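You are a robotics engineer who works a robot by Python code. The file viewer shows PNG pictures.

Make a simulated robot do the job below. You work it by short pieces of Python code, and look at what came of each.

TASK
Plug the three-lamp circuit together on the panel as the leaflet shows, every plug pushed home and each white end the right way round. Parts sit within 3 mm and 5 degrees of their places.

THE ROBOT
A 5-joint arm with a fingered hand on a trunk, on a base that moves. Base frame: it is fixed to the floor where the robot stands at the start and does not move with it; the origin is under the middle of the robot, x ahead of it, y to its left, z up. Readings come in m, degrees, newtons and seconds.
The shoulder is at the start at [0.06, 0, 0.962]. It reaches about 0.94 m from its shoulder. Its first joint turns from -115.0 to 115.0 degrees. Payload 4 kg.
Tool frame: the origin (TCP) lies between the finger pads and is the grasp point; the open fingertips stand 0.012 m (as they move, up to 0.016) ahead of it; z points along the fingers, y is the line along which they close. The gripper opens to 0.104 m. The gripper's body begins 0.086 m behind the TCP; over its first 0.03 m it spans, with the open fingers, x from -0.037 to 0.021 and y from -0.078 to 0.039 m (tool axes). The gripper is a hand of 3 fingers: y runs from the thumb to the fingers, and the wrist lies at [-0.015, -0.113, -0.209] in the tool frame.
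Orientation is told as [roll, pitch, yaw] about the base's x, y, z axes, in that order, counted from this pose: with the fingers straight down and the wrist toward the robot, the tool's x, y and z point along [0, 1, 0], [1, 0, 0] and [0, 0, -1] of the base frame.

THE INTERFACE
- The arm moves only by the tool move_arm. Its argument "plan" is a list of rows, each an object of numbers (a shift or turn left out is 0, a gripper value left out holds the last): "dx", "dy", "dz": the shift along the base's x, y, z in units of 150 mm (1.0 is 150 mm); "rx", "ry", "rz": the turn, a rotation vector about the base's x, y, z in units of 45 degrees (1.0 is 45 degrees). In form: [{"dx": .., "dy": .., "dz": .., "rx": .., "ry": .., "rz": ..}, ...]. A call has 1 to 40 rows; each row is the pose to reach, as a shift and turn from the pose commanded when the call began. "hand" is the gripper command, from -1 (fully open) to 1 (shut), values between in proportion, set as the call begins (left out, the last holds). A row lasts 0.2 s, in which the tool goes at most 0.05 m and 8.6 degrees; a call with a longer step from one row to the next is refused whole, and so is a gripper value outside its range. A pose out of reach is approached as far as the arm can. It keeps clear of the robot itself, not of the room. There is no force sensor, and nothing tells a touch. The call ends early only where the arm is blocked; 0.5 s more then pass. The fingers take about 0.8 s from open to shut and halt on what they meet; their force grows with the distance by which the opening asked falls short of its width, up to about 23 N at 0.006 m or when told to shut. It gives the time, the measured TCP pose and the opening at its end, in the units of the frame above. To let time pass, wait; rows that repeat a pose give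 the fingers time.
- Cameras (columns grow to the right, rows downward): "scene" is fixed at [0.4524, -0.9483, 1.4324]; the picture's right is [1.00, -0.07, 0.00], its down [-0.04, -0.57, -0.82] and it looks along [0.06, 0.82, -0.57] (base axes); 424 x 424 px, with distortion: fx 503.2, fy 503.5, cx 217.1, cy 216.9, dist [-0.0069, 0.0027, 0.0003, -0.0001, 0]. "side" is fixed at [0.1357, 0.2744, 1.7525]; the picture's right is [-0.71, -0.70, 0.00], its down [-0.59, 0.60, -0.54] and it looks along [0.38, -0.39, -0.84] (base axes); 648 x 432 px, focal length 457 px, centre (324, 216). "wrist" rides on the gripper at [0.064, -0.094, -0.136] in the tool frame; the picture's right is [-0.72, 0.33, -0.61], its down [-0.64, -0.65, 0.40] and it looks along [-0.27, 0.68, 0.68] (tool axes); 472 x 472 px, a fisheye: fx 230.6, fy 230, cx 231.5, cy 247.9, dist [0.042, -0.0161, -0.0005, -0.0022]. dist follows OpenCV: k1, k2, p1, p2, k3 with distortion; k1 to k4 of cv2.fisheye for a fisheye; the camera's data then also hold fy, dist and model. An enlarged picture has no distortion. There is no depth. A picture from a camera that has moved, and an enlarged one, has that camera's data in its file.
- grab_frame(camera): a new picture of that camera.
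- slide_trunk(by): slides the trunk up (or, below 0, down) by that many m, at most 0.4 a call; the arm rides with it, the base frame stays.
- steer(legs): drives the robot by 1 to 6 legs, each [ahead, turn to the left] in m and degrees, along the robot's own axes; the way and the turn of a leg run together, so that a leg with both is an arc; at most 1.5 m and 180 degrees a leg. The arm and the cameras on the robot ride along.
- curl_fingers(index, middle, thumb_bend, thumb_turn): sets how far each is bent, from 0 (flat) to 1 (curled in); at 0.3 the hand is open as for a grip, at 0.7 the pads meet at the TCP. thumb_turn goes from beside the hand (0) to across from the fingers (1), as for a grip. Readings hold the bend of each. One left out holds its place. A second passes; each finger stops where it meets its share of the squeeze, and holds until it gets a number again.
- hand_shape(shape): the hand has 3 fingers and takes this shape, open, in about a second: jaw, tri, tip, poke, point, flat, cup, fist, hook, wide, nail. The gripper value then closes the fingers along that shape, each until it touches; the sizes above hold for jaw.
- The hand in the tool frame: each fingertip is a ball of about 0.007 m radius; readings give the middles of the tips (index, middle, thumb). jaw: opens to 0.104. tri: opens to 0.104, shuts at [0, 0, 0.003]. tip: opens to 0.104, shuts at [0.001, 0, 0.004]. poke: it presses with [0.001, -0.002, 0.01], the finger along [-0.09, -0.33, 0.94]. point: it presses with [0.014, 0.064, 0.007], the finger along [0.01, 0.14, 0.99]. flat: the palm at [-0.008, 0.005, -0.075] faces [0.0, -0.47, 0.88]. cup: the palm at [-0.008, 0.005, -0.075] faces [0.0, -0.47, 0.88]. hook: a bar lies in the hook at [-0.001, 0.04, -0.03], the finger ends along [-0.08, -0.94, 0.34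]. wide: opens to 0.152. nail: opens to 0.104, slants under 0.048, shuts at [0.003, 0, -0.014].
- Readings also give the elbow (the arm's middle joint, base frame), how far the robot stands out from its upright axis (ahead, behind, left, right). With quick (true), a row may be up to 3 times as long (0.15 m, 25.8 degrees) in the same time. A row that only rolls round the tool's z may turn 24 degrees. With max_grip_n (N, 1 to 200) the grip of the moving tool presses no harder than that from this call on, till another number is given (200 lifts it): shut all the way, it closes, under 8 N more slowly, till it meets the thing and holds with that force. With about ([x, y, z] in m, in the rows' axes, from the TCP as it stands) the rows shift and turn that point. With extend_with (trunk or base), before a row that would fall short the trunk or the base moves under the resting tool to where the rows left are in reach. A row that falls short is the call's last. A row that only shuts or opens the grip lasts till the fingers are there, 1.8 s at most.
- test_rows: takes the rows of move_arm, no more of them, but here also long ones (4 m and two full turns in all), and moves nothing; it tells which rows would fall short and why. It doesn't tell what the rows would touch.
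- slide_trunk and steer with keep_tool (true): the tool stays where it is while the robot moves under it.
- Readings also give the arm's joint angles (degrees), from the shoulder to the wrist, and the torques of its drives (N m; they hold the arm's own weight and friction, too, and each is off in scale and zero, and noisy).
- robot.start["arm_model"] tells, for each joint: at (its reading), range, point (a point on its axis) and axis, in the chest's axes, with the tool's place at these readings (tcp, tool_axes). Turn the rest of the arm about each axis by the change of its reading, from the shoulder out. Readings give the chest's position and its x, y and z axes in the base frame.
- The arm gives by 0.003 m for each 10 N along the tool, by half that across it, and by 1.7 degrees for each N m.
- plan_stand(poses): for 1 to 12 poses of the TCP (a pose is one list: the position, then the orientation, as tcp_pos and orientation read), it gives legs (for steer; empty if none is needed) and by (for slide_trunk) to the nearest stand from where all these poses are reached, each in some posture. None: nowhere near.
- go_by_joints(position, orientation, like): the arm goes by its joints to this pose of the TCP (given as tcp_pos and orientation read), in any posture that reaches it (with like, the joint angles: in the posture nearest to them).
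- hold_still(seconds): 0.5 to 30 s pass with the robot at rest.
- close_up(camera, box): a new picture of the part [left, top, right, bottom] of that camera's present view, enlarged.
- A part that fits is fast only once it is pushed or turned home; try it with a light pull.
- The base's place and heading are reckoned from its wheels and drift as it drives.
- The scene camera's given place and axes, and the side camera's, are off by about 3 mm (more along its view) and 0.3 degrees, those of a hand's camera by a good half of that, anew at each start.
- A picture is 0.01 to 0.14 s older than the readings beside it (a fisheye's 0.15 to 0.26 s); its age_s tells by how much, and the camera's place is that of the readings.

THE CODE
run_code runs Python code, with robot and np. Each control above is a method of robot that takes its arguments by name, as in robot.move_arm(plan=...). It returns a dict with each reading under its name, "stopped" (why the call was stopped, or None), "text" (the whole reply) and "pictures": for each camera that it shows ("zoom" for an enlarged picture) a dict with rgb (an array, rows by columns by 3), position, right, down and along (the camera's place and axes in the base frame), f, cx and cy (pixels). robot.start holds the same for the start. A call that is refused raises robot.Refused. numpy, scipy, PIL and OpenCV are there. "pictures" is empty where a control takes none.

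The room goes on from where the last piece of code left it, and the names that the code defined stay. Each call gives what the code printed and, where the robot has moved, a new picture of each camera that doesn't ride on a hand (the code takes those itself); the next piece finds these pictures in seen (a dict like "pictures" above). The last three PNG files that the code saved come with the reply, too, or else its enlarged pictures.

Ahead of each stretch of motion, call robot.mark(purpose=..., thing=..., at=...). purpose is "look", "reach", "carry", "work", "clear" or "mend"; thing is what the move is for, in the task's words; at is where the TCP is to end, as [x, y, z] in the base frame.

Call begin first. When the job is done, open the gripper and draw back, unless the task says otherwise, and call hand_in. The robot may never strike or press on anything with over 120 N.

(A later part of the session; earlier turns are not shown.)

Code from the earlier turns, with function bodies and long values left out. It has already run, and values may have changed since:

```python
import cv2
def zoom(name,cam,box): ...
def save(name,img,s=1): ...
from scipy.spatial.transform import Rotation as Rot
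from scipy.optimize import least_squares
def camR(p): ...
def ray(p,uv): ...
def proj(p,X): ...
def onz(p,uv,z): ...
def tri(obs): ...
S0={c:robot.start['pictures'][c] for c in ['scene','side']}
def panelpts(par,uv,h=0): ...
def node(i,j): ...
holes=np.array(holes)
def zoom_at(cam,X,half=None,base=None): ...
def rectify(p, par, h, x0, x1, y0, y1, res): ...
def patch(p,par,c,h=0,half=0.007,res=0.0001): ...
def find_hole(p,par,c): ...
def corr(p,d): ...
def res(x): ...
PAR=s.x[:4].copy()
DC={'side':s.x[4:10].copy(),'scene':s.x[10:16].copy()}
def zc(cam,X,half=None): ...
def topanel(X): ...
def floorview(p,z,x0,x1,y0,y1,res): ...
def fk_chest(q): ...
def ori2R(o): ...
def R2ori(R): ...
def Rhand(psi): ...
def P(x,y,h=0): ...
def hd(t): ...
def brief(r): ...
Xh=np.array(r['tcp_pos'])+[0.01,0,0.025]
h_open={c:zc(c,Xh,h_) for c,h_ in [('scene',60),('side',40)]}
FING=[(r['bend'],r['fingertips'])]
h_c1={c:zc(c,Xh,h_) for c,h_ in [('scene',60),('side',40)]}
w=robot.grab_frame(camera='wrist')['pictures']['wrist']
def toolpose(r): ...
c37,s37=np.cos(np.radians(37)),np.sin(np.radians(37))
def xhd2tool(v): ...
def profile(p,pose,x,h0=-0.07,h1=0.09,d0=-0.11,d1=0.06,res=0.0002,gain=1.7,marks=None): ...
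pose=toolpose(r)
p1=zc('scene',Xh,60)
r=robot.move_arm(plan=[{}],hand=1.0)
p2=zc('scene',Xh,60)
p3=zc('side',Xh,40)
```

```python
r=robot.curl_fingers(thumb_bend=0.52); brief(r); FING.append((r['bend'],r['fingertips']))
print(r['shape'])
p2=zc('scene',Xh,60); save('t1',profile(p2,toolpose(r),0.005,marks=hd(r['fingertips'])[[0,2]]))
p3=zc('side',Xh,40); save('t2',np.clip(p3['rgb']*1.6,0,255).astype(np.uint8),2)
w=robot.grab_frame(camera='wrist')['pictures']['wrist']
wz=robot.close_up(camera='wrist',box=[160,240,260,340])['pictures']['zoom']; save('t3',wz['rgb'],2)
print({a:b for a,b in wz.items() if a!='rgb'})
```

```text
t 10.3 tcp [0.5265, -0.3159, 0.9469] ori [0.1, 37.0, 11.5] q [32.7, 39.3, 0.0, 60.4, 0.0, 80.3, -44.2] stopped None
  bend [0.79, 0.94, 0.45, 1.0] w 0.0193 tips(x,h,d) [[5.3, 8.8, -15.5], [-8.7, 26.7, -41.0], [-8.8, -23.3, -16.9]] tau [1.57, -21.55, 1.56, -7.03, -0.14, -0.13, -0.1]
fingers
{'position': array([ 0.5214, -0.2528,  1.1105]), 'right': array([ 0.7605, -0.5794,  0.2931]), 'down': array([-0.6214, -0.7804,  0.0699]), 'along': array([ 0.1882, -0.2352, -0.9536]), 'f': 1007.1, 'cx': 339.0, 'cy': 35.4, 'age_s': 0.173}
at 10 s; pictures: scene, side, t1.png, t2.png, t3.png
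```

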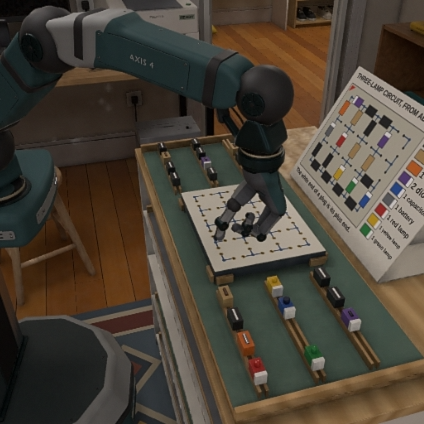

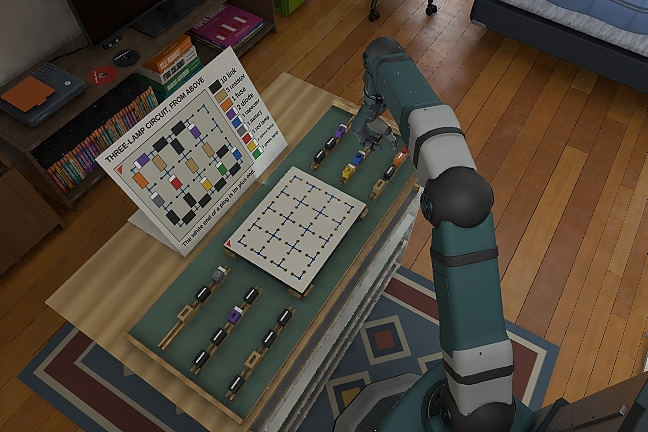

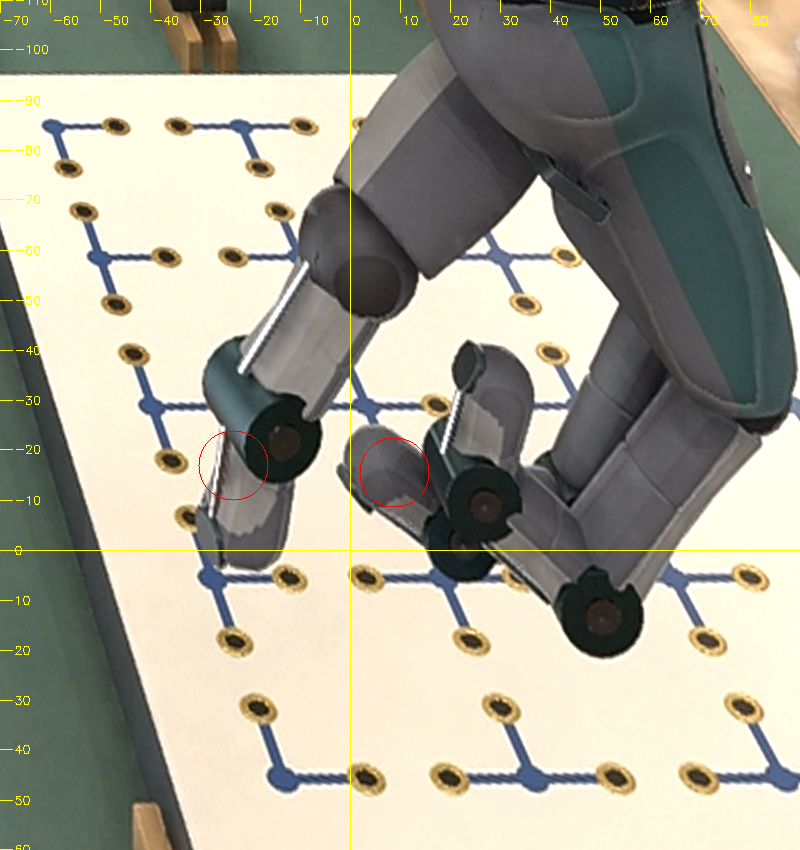

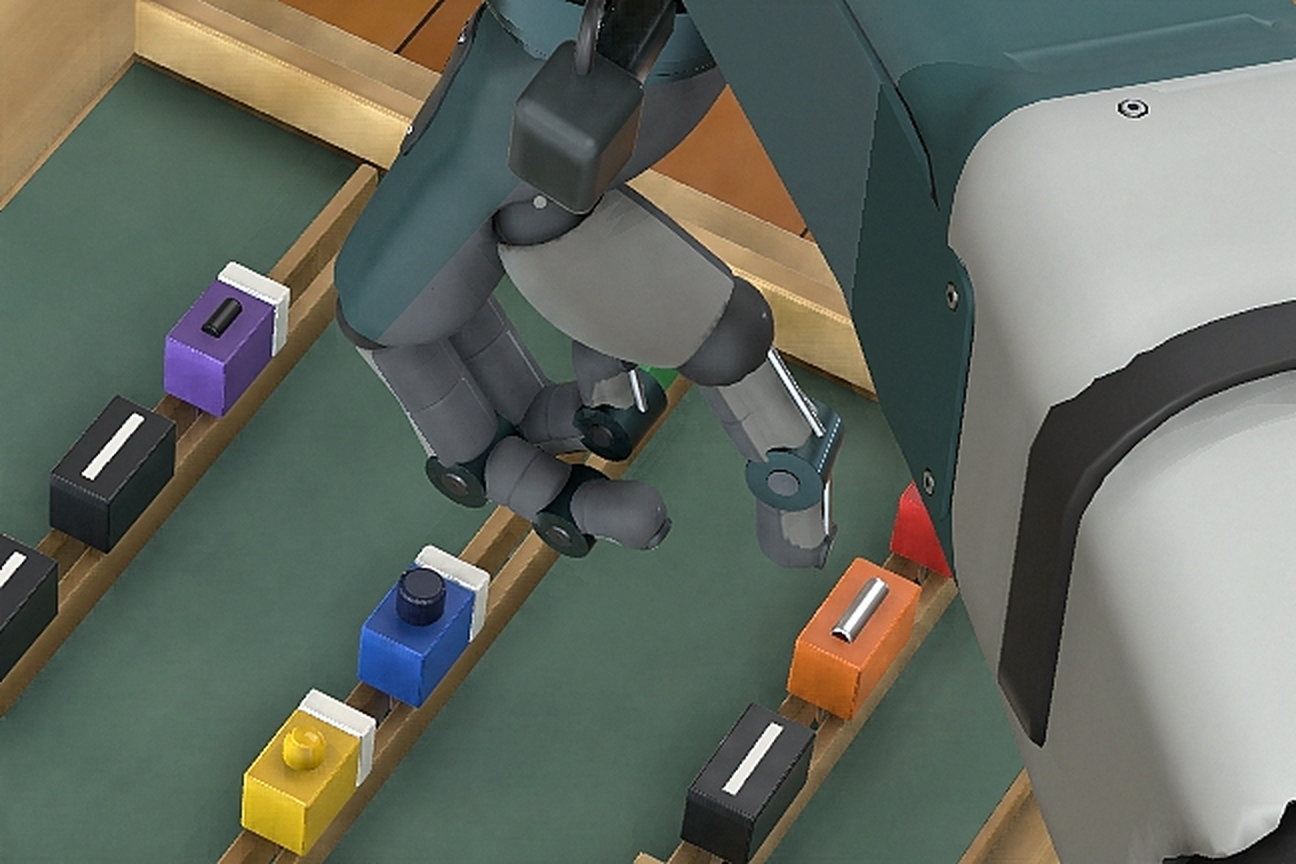

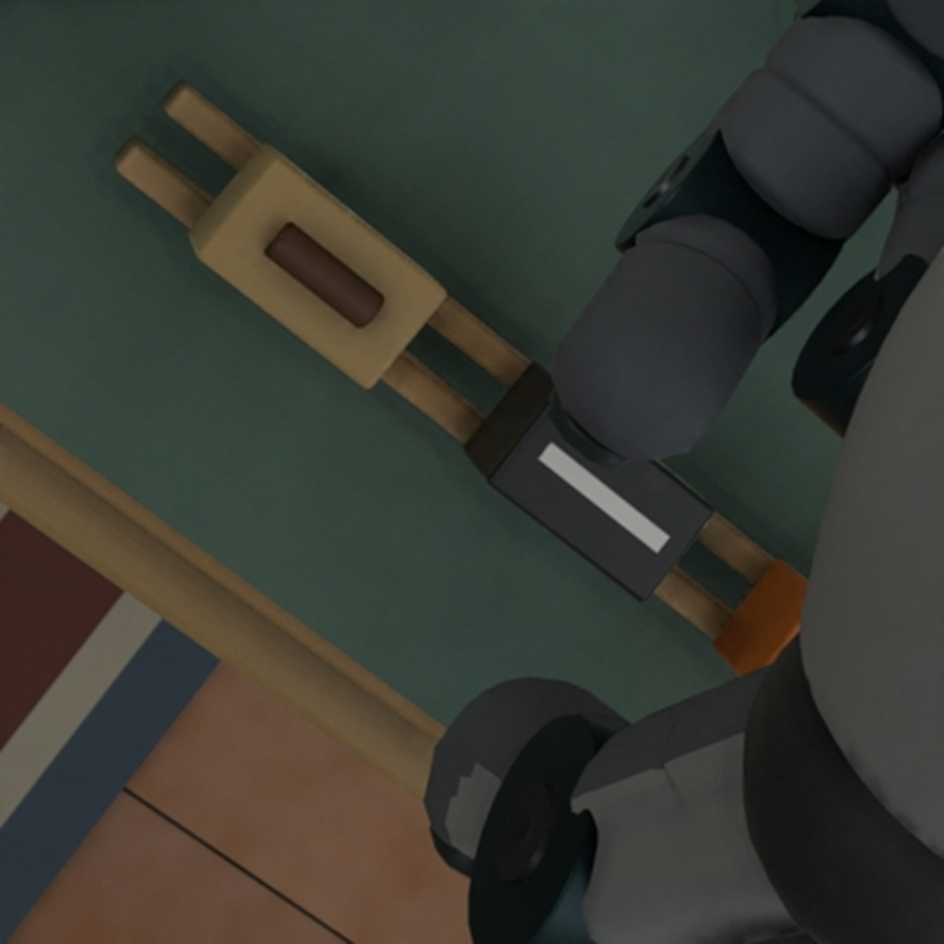

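```python
p2b=zc('scene',Xh,60); save('t1',profile(p2b,toolpose(r),0.005,marks=hd(r['fingertips'])[[0,2]]))
w=robot.grab_frame(camera='wrist')['pictures']['wrist']
def wzoom(X,half=40,wb=None):
    wb=wb or w; c=proj(wb,X)[0]
    return robot.close_up(camera='wrist',box=[float(round(v,1)) for v in [max(0,c[0]-half),max(0,c[1]-half),min(472,c[0]+half),min(472,c[1]+half)]])['pictures']['zoom']
wp=wzoom(P(-0.03,-0.06),60)
im=wp['rgb'].copy()
for u in proj(wp,panelpts(PAR,holes)): cv2.circle(im,(int(round(u[0])),int(round(u[1]))),1,(255,0,0),-1)
save('t2',im,2)
wz=wzoom(np.array(r['tcp_pos'])+[0.02,0,0.01],60); save('t3',np.clip(wz['rgb']*1.6,0,255).astype(np.uint8),2)
```

```text
at 10 s; pictures: t1.png, t2.png, t3.png
```

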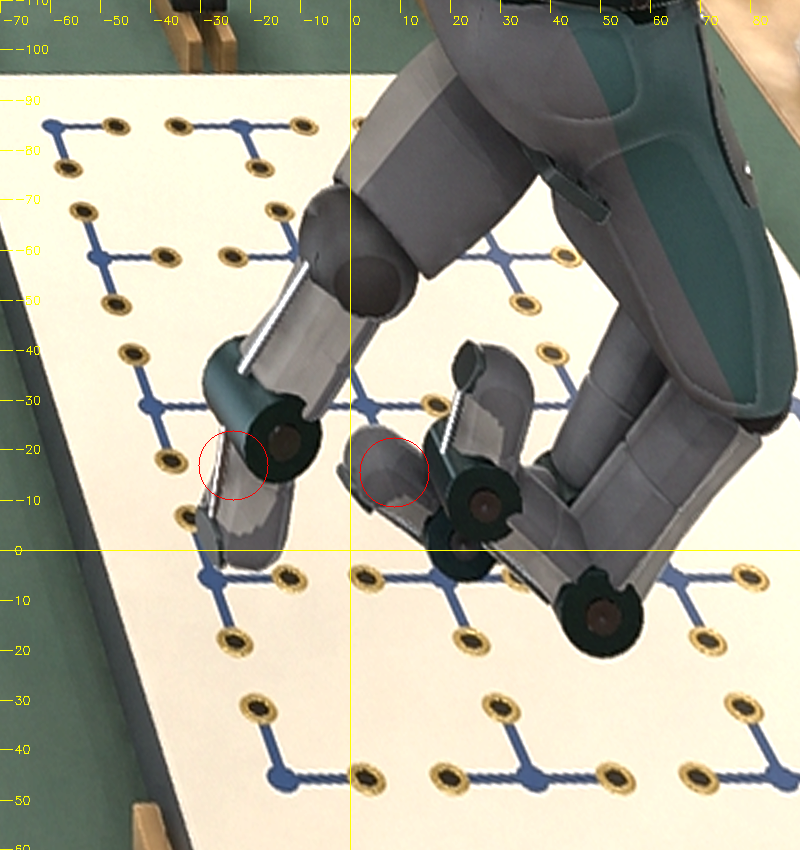

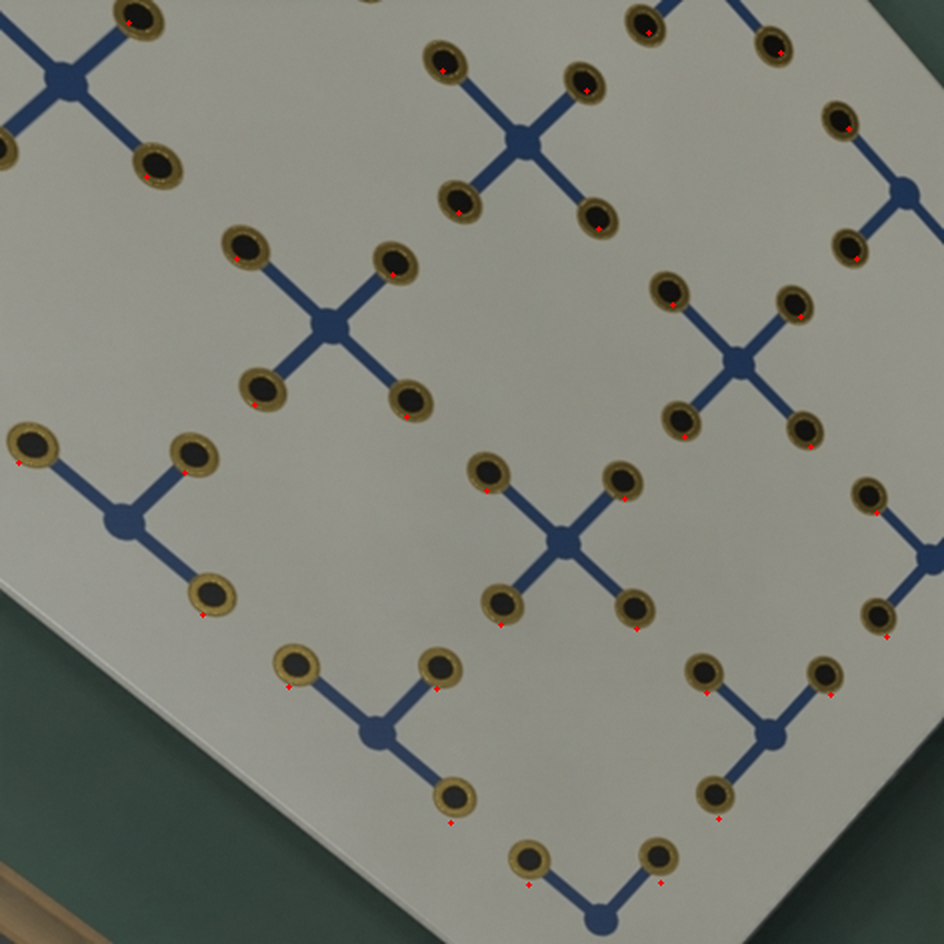

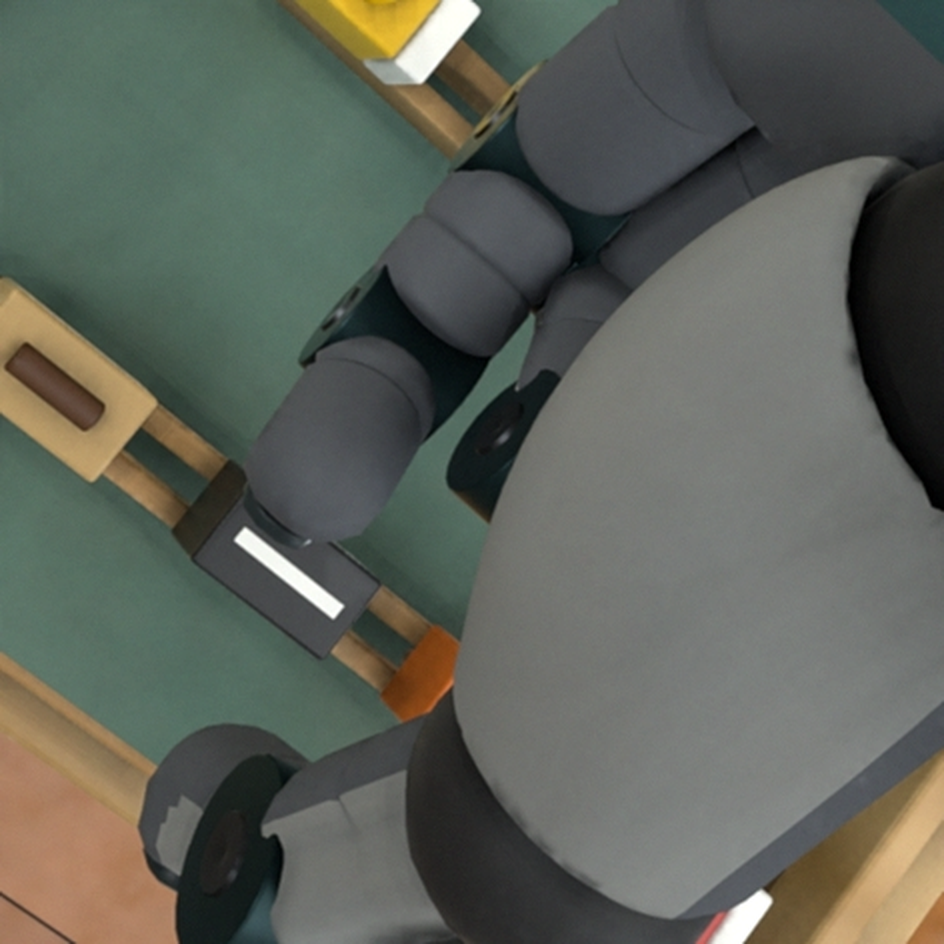

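```python
def detect_rings(p):
    im=p['rgb'].astype(np.float32); g=im.mean(2)
    gold=cv2.GaussianBlur(((im[...,0]+im[...,1])/2-im[...,2])/(g+10),(0,0),0.8)
    m=(gold>0.33).astype(np.uint8)
    cs,hier=cv2.findContours(m,cv2.RETR_CCOMP,cv2.CHAIN_APPROX_NONE); out=[]
    for c,h in zip(cs,hier[0] if hier is not None else []):
        if h[3]!=-1 or h[2]==-1 or len(c)<16: continue
        (x,y),(a_,b_),t=cv2.fitEllipse(c); A=cv2.contourArea(c)
        if abs(A/(np.pi*a_*b_/4)-1)>0.06 or min(a_,b_)/max(a_,b_)<0.3: continue
        if c[:,0,0].min()<1 or c[:,0,1].min()<1 or c[:,0,0].max()>m.shape[1]-2 or c[:,0,1].max()>m.shape[0]-2: continue
        out.append((x,y,max(a_,b_)))
    return np.array(out).reshape(-1,3)
def match_rings(p,tol=0.008):
    d=detect_rings(p)
    if len(d)==0: return np.zeros((0,2)),np.zeros((0,2))
    X=topanel(onz(p,d[:,:2],PAR[2]))[:,:2]
    D_=np.linalg.norm(X[:,None]-holes[None],axis=2); k=D_.argmin(1); ok=D_.min(1)<tol
    return d[ok,:2],holes[k[ok]]
def pnp(views):
    # one rigid correction for all the views taken from one place
    M=[(p,)+match_rings(p) for p in views]; M=[m for m in M if len(m[1])]
    def f(d): return np.concatenate([((proj(corr(p,d),panelpts(PAR,hh))-uv)*1000/p['f']).ravel() for p,uv,hh in M])
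    s=least_squares(f,np.zeros(6),loss='soft_l1',f_scale=0.5,x_scale=1e-3)
    return s.x,f(s.x).std(),sum(len(m[1]) for m in M)
views=[wzoom(P(a_,b_),42) for a_,b_ in [(-0.06,-0.08),(0.05,-0.08),(-0.06,0.0),(0.05,0.02),(-0.05,0.08)]]
d,e,n=pnp(views); print(d[:3]*1000,np.degrees(d[3:]),e,n)
print(w['position'], toolpose(r)[0]+toolpose(r)[1]@np.array([0.064,-0.094,-0.136]))
print(wp['position'])
```

```text
[-3.8103 -4.9961  7.6431] [-0.0964 -0.0107 -0.11  ] 0.24755068256505355 102
[ 0.5214 -0.2528  1.1105] [ 0.5205 -0.2521  1.1122]
[ 0.5214 -0.2528  1.1105]
at 10 s; pictures: 066_zoom.png, 067_zoom.png, 068_zoom.png
```

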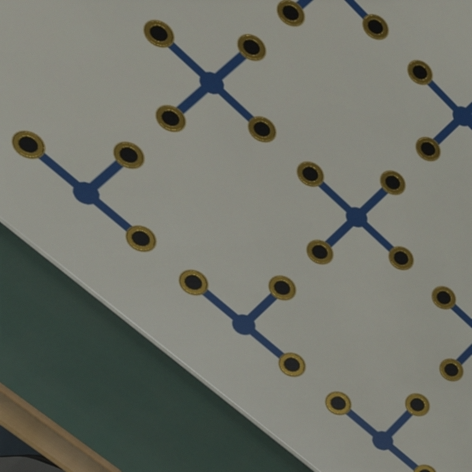

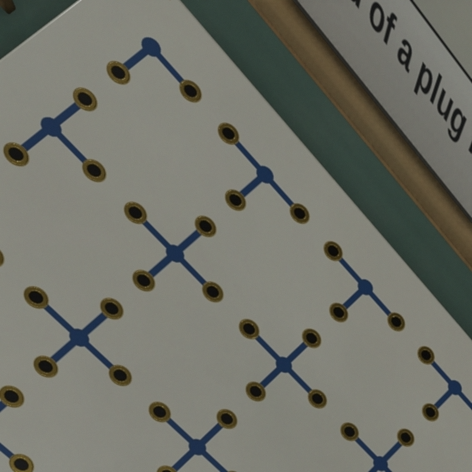

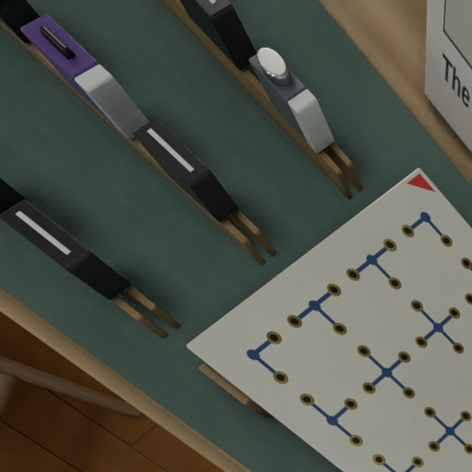

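```python
DW0=d.copy()
def tips_world(r,off=np.zeros(3)):
    p,R=toolpose(r); return p+off+np.array(r['fingertips'])@R.T
def overlay(p,balls=(),segs=(),s=2,gain=1.6,rad=0.007):
    im=cv2.resize(np.clip(p['rgb']*gain,0,255).astype(np.uint8),None,fx=s,fy=s,interpolation=cv2.INTER_CUBIC)
    f=lambda X:tuple(int(round(v*16)) for v in (proj(p,X)[0]+0.5)*s-0.5)
    for X in balls:
        rr=rad*p['f']/((X-p['position'])@np.array(p['along']))*s
        cv2.circle(im,f(X),int(rr*16),(255,0,0),1,cv2.LINE_AA,4)
    for A,B in segs: cv2.line(im,f(A),f(B),(255,0,255),1,cv2.LINE_AA,4)
    return im
off=np.array([-0.0035,-0.003,0.004]); T=tips_world(r,off); Xm=T[[0,2]].mean(0)
vs=zc('scene',Xm,30); vi=zc('side',Xm,18); vw=corr(wzoom(Xm-DW0[:3],40),DW0)
save('t1',overlay(vs,T)); save('t2',overlay(vi,T)); save('t3',overlay(vw,T))
```

```text
at 10 s; pictures: t1.png, t2.png, t3.png
```

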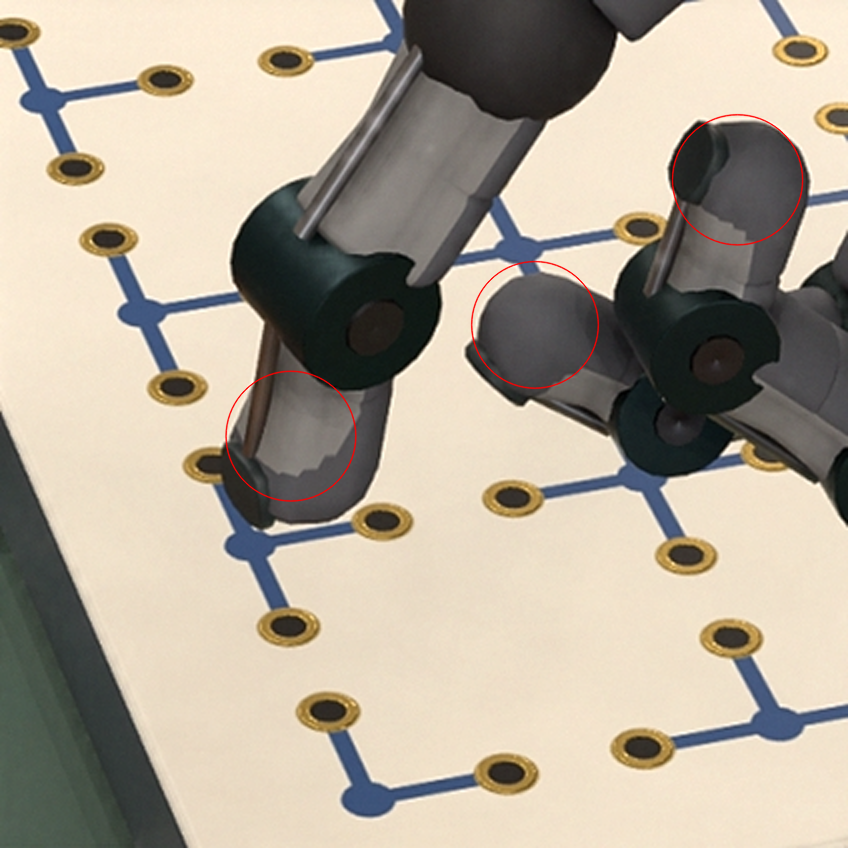

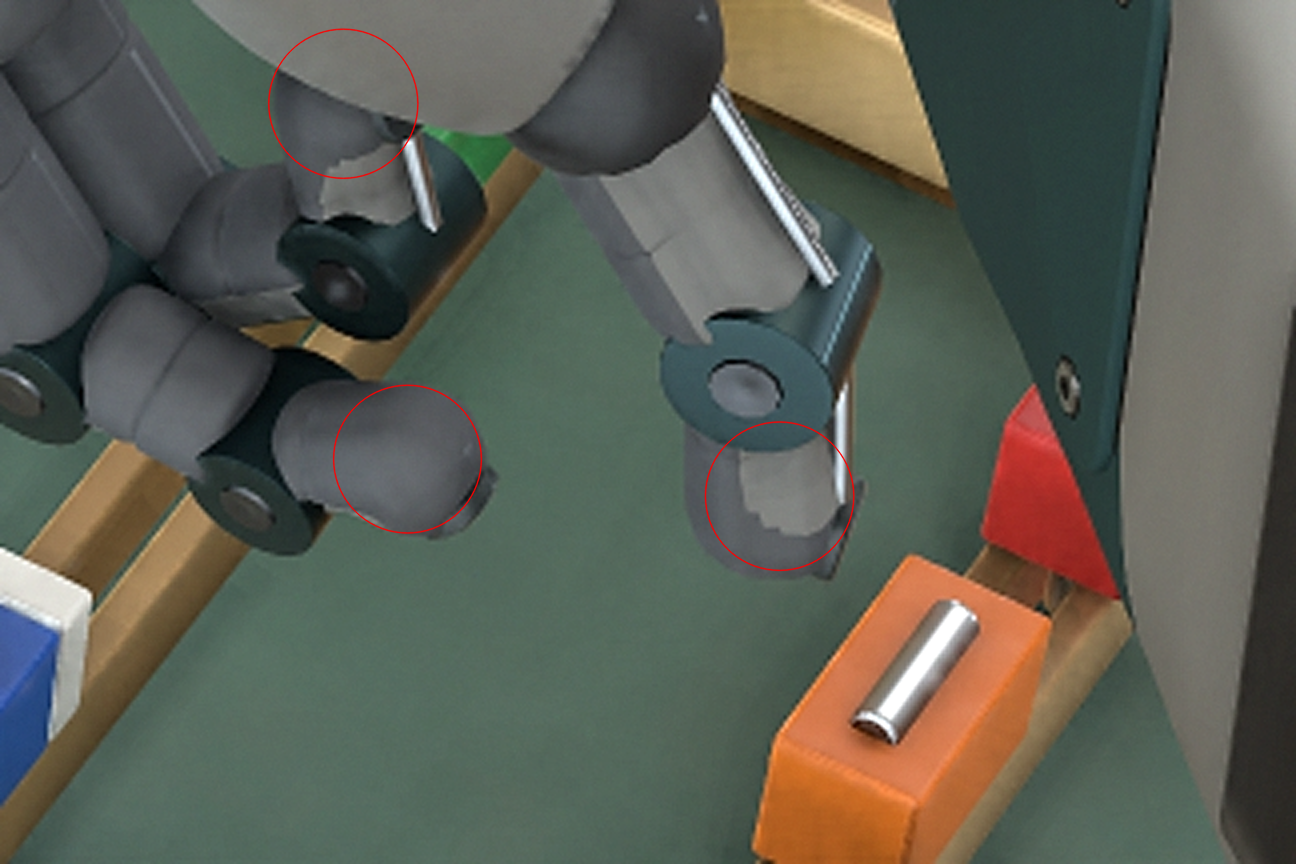

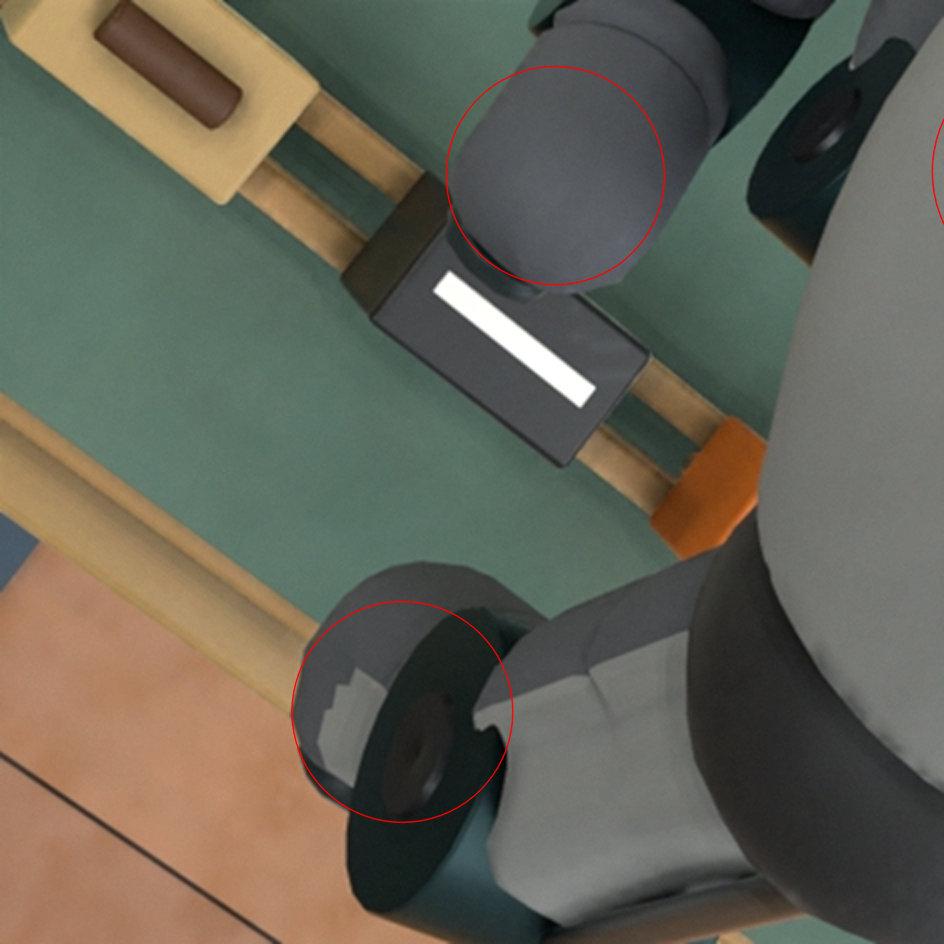

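```python
OFF=np.array([-0.0033,-0.0037,0.0036])
r=robot.curl_fingers(thumb_turn=0.97); brief(r); FING.append((r['bend'],r['fingertips']))
T=tips_world(r,OFF); Xm=T[[0,2]].mean(0)
vs=zc('scene',Xm,40); vi=zc('side',Xm,24); vw=corr(wzoom(Xm-DW0[:3],40),DW0)
save('t1',overlay(vs,T)); save('t2',overlay(vi,T)); save('t3',overlay(vw,T))
```

```text
t 11.3 tcp [0.5265, -0.3159, 0.9469] ori [0.1, 37.0, 11.5] q [32.7, 39.3, 0.0, 60.4, 0.0, 80.3, -44.2] stopped None
  bend [0.79, 0.94, 0.41, 1.0] w 0.0208 tips(x,h,d) [[5.3, 8.8, -15.5], [-8.7, 26.7, -41.0], [4.8, -26.8, -17.3]] tau [1.21, -21.36, 1.53, -7.04, -0.14, -0.17, -0.11]
at 11 s; pictures: scene, side, t1.png, t2.png, t3.png
```

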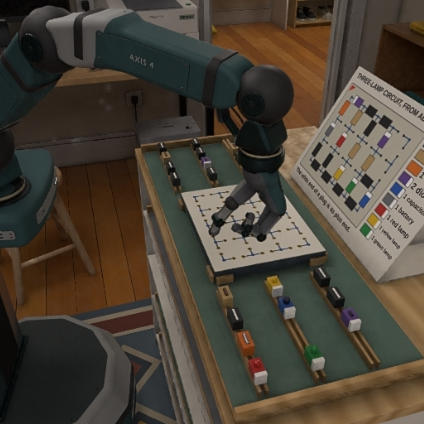

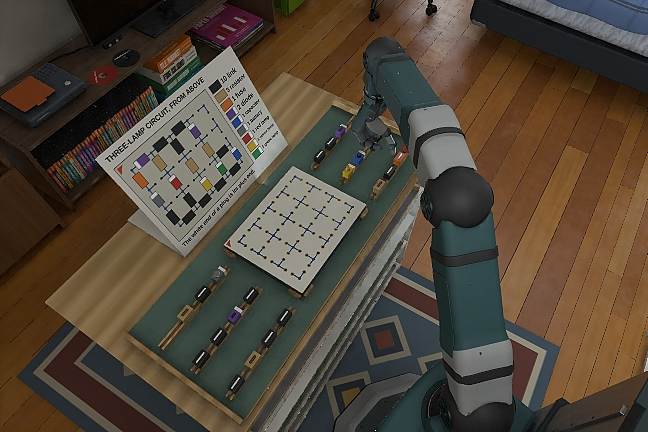

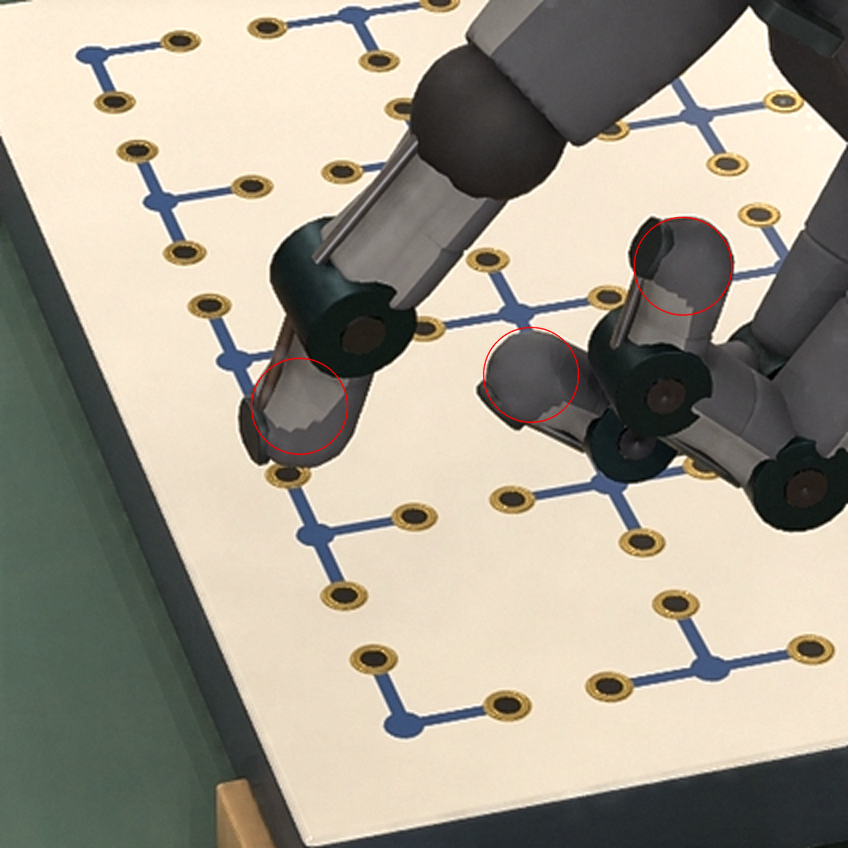

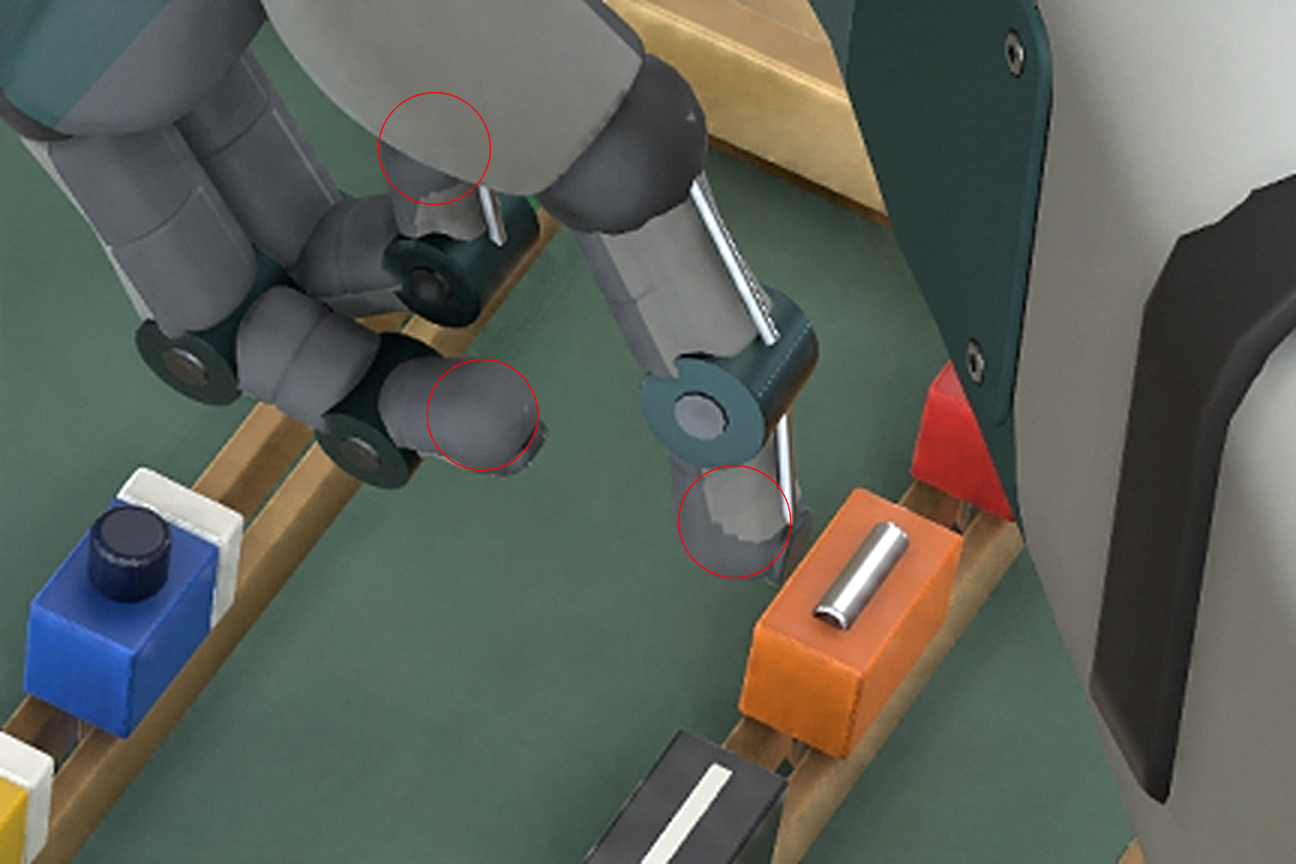

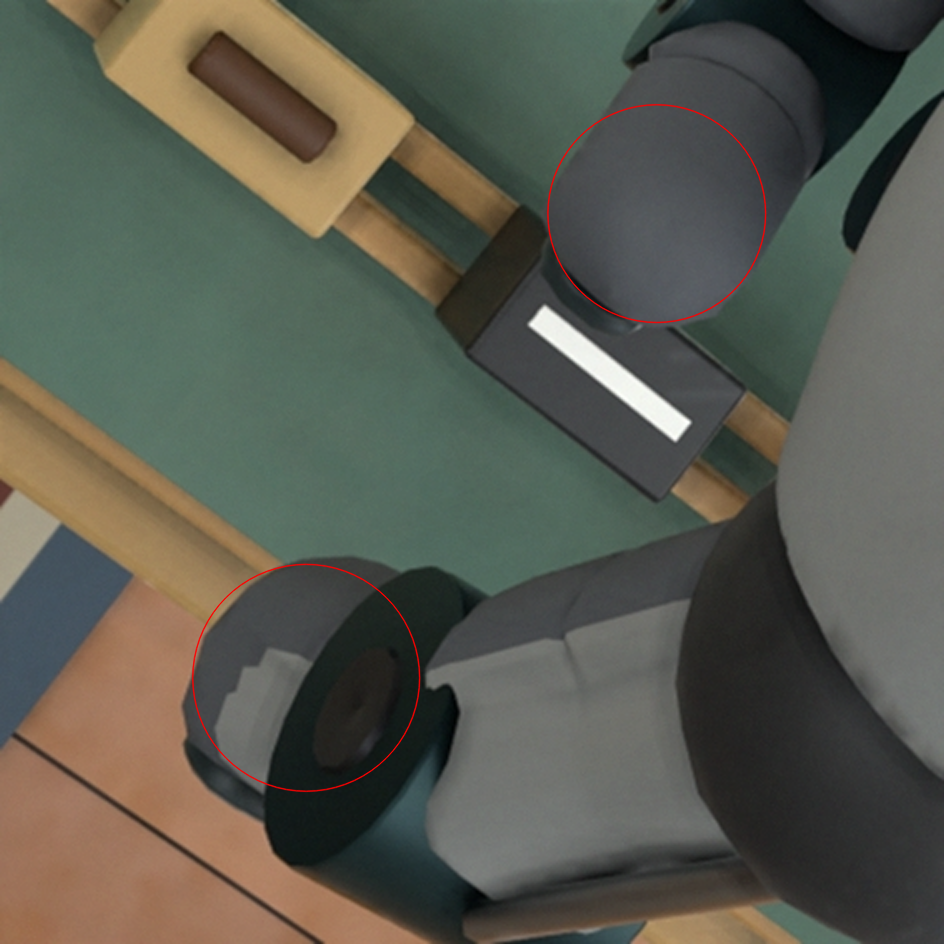

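```python
R_before=r
robot.mark(purpose='reach',thing='stand in front of the panel, to reach all plugs',at=[float(v) for v in r['tcp_pos']])
r=robot.steer(legs=[[0,-80],[0.14,0],[0.085,72]],keep_tool=True)
print(r['text'])
```

```text
clock: 36.4
tcp_pos: [0.5438, -0.2919, 0.9466]
orientation: [-0.2, 36.9, 13.3]
grip_width: 0.0205
shape: fingers
bend: [0.79, 0.94, 0.41, 1.0]
fingertips: [[0.0053, -0.0023, -0.0177], [-0.0087, -0.0034, -0.0488], [0.0042, -0.0307, 0.0022]]
joint angles: [9.5, 11.3, 0.0, 102.6, 0.0, 66.0, -28.5]
joint torques: [1.03, -14.27, 1.29, -6.56, -0.19, -0.16, -0.02]
elbow: [0.254, -0.2081, 1.2899]
trunk travel left (down, up): [-0.475, 0.515]
robot x, y, heading: [0.0922, -0.1759, -6.2]
stands out: [0.547, 0.286, 0.326, 0.326]
chest position: [0.093, -0.1761, 0.9652]
chest axes: [[0.995, -0.1002, 0.0], [0.1002, 0.995, 0.0001], [0.0, -0.0001, 1.0]]
at 36 s; pictures: scene, side
```

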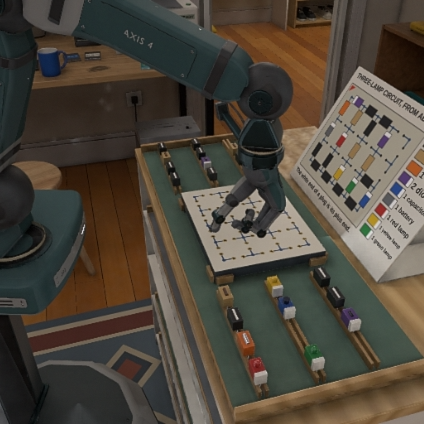

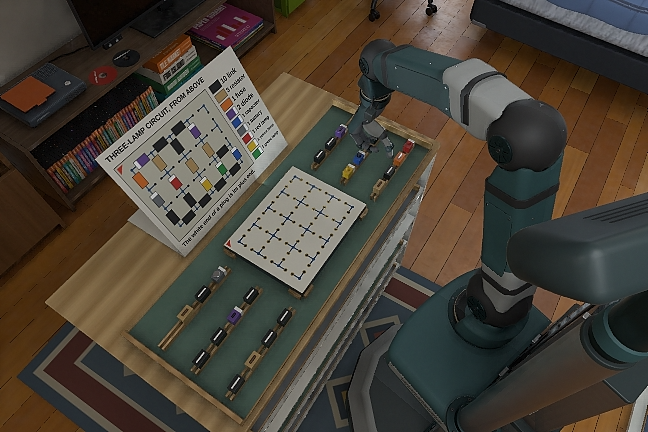

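```python
for c in ['scene','side']: print({k:v for k,v in seen[c].items() if k in('position','along')})
def zc(cam,X,half=None):
    p=dict(zoom_at(cam,X,half))
    for k in ['position','right','down','along']: p[k]=S0[cam][k]
    return corr(p,DC[cam])
# true hand-camera pose in the tool frame, from the first hover
p0,R0t=toolpose(R_before); wt=corr(w,DW0)
CAMp=R0t.T@(wt['position']-(p0+OFF)); CAMR=camR(wt)@R0t   # rows: right, down, along in tool axes
NOMp=R0t.T@(np.array(w['position'])-p0); NOMR=camR(w)@R0t
print(CAMp,NOMp); print(NOMR)
class Fr:   # reading frame -> camera (world) frame
    yaw=0.0; t=np.zeros(3)
def Rz(deg): return Rot.from_euler('z',deg,degrees=True).as_matrix()
def toW(X): return np.asarray(X)@Rz(Fr.yaw).T+Fr.t
def toB(X): return (np.asarray(X)-Fr.t)@Rz(Fr.yaw)
def camW(p):
    q=dict(p); q['position']=toW(p['position']); q['right'],q['down'],q['along']=camR(p)@Rz(Fr.yaw).T; return q
Fr.yaw=11.5-r['orientation'][2]; Fr.t=np.zeros(3); Fr.t=(p0+OFF)-toW(r['tcp_pos'])
def wgrab():
    global w
    w=robot.grab_frame(camera='wrist')['pictures']['wrist']; return w
def wz_(X,half=40):   # zoom of the hand camera on a world point, with its nominal pose in the world frame
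    return camW(wzoom(toB(X),half))
wgrab()
views=[wz_(P(a_,b_),42) for a_,b_ in [(-0.06,-0.08),(0.05,-0.08),(-0.06,0.0),(0.05,0.02)]]
d,e,n=pnp(views); print(d[:3]*1000,np.degrees(d[3:]),e,n,'expected',(DW0[:3]-OFF)*1000,np.degrees(DW0[3:]))
save('t1',views[0]['rgb'])
```

```text
{'position': array([ 0.4524, -0.9484,  1.4324]), 'along': array([ 0.0616,  0.8211, -0.5675])}
{'position': array([0.1357, 0.2744, 1.7525]), 'along': array([ 0.3787, -0.3857, -0.8413])}
[ 0.0619 -0.0954 -0.1379] [ 0.0631 -0.0924 -0.1351]
[[-0.7183  0.3266 -0.6143]
 [-0.6415 -0.6526  0.4032]
 [-0.2692  0.6837  0.6783]]
[1.5356 7.8809 1.9178] [-0.1987 -0.0476  1.1153] 0.10647625114393744 16 expected [-0.5103 -1.2961  4.0431] [-0.0964 -0.0107 -0.11  ]
at 36 s; pictures: t1.png
```

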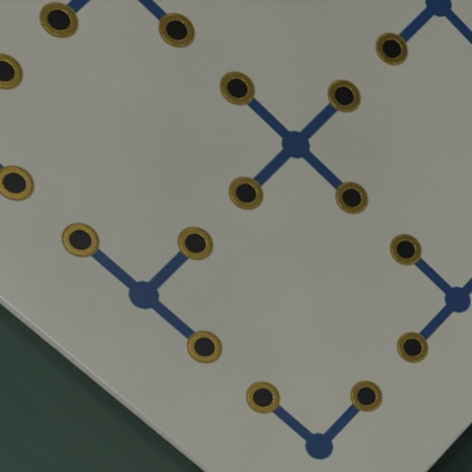

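```python
def tool_from_cam(cw):   # true tool pose from a true camera pose
    R=camR(cw).T@CAMR; return np.array(cw['position'])-R@CAMp,R
def tool_read(wp_):      # read tool pose (reading frame), from the hand picture's data
    R=camR(wp_).T@NOMR; return np.array(wp_['position'])-R@NOMp,R
def setframe(ptrue,Rtrue,pread,Rread):
    dv=np.degrees(Rot.from_matrix(Rtrue@Rread.T).as_rotvec()); Fr.yaw=dv[2]; Fr.t=np.zeros(3); Fr.t=ptrue-toW(pread); return dv
for it in range(2):
    pt,Rt=tool_from_cam(corr(camW(w),d)); pr,Rr=tool_read(w)
    print('tilt,yaw',setframe(pt,Rt,pr,Rr),Fr.t,topanel(pt)*1000)
    views=[wz_(P(a_,b_),42) for a_,b_ in [(-0.06,-0.08),(0.05,-0.08),(-0.06,0.0),(0.05,0.02)]]
    d,e,n=pnp(views); print(d[:3]*1000,np.degrees(d[3:]),e,n)
pt,Rt=tool_from_cam(corr(camW(w),d)); print('tilt,yaw',setframe(pt,Rt,pr,Rr),Fr.t,topanel(pt)*1000,R2ori(Rt),R2ori(Rr),pr)
def tipsW(r): 
    p,R=toolpose(r); return toW(p+np.array(r['fingertips'])@R.T)
T=tipsW(r); Xm=T[[0,2]].mean(0)
save('t1',overlay(zc('scene',Xm,36),T)); save('t2',overlay(zc('side',Xm,24),T))
print('shoulder',topanel(toW(np.array(r['chest position'])+0.06*np.array(r['chest axes'][0]))))
```

```text
tilt,yaw [-0.1021 -0.0375 -0.5745] [-0.0141 -0.0132  0.0019] [[ -98.8799 -198.3744  124.0364]]
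[-0.481  -1.1298  3.5214] [-0.1559 -0.039  -0.0897] 0.19677816619877914 76
tilt,yaw [-0.0598 -0.0266 -0.5541] [-0.0141 -0.0134  0.0014] [[ -98.7717 -198.394   123.5833]]
[-0.5828 -0.9736  4.0451] [-0.1719 -0.0342 -0.1268] 0.12728327149778235 76
tilt,yaw [-0.0759 -0.0219 -0.5708] [-0.0141 -0.0131  0.0015] [[ -98.7956 -198.2795  123.6706]] [-0.0333 36.9054 12.5298] [ 0.0653 36.9099 13.1598] [ 0.5418 -0.2911  0.9488]
shoulder [[-0.4563 -0.0099  0.1401]]
at 36 s; pictures: t1.png, t2.png
```

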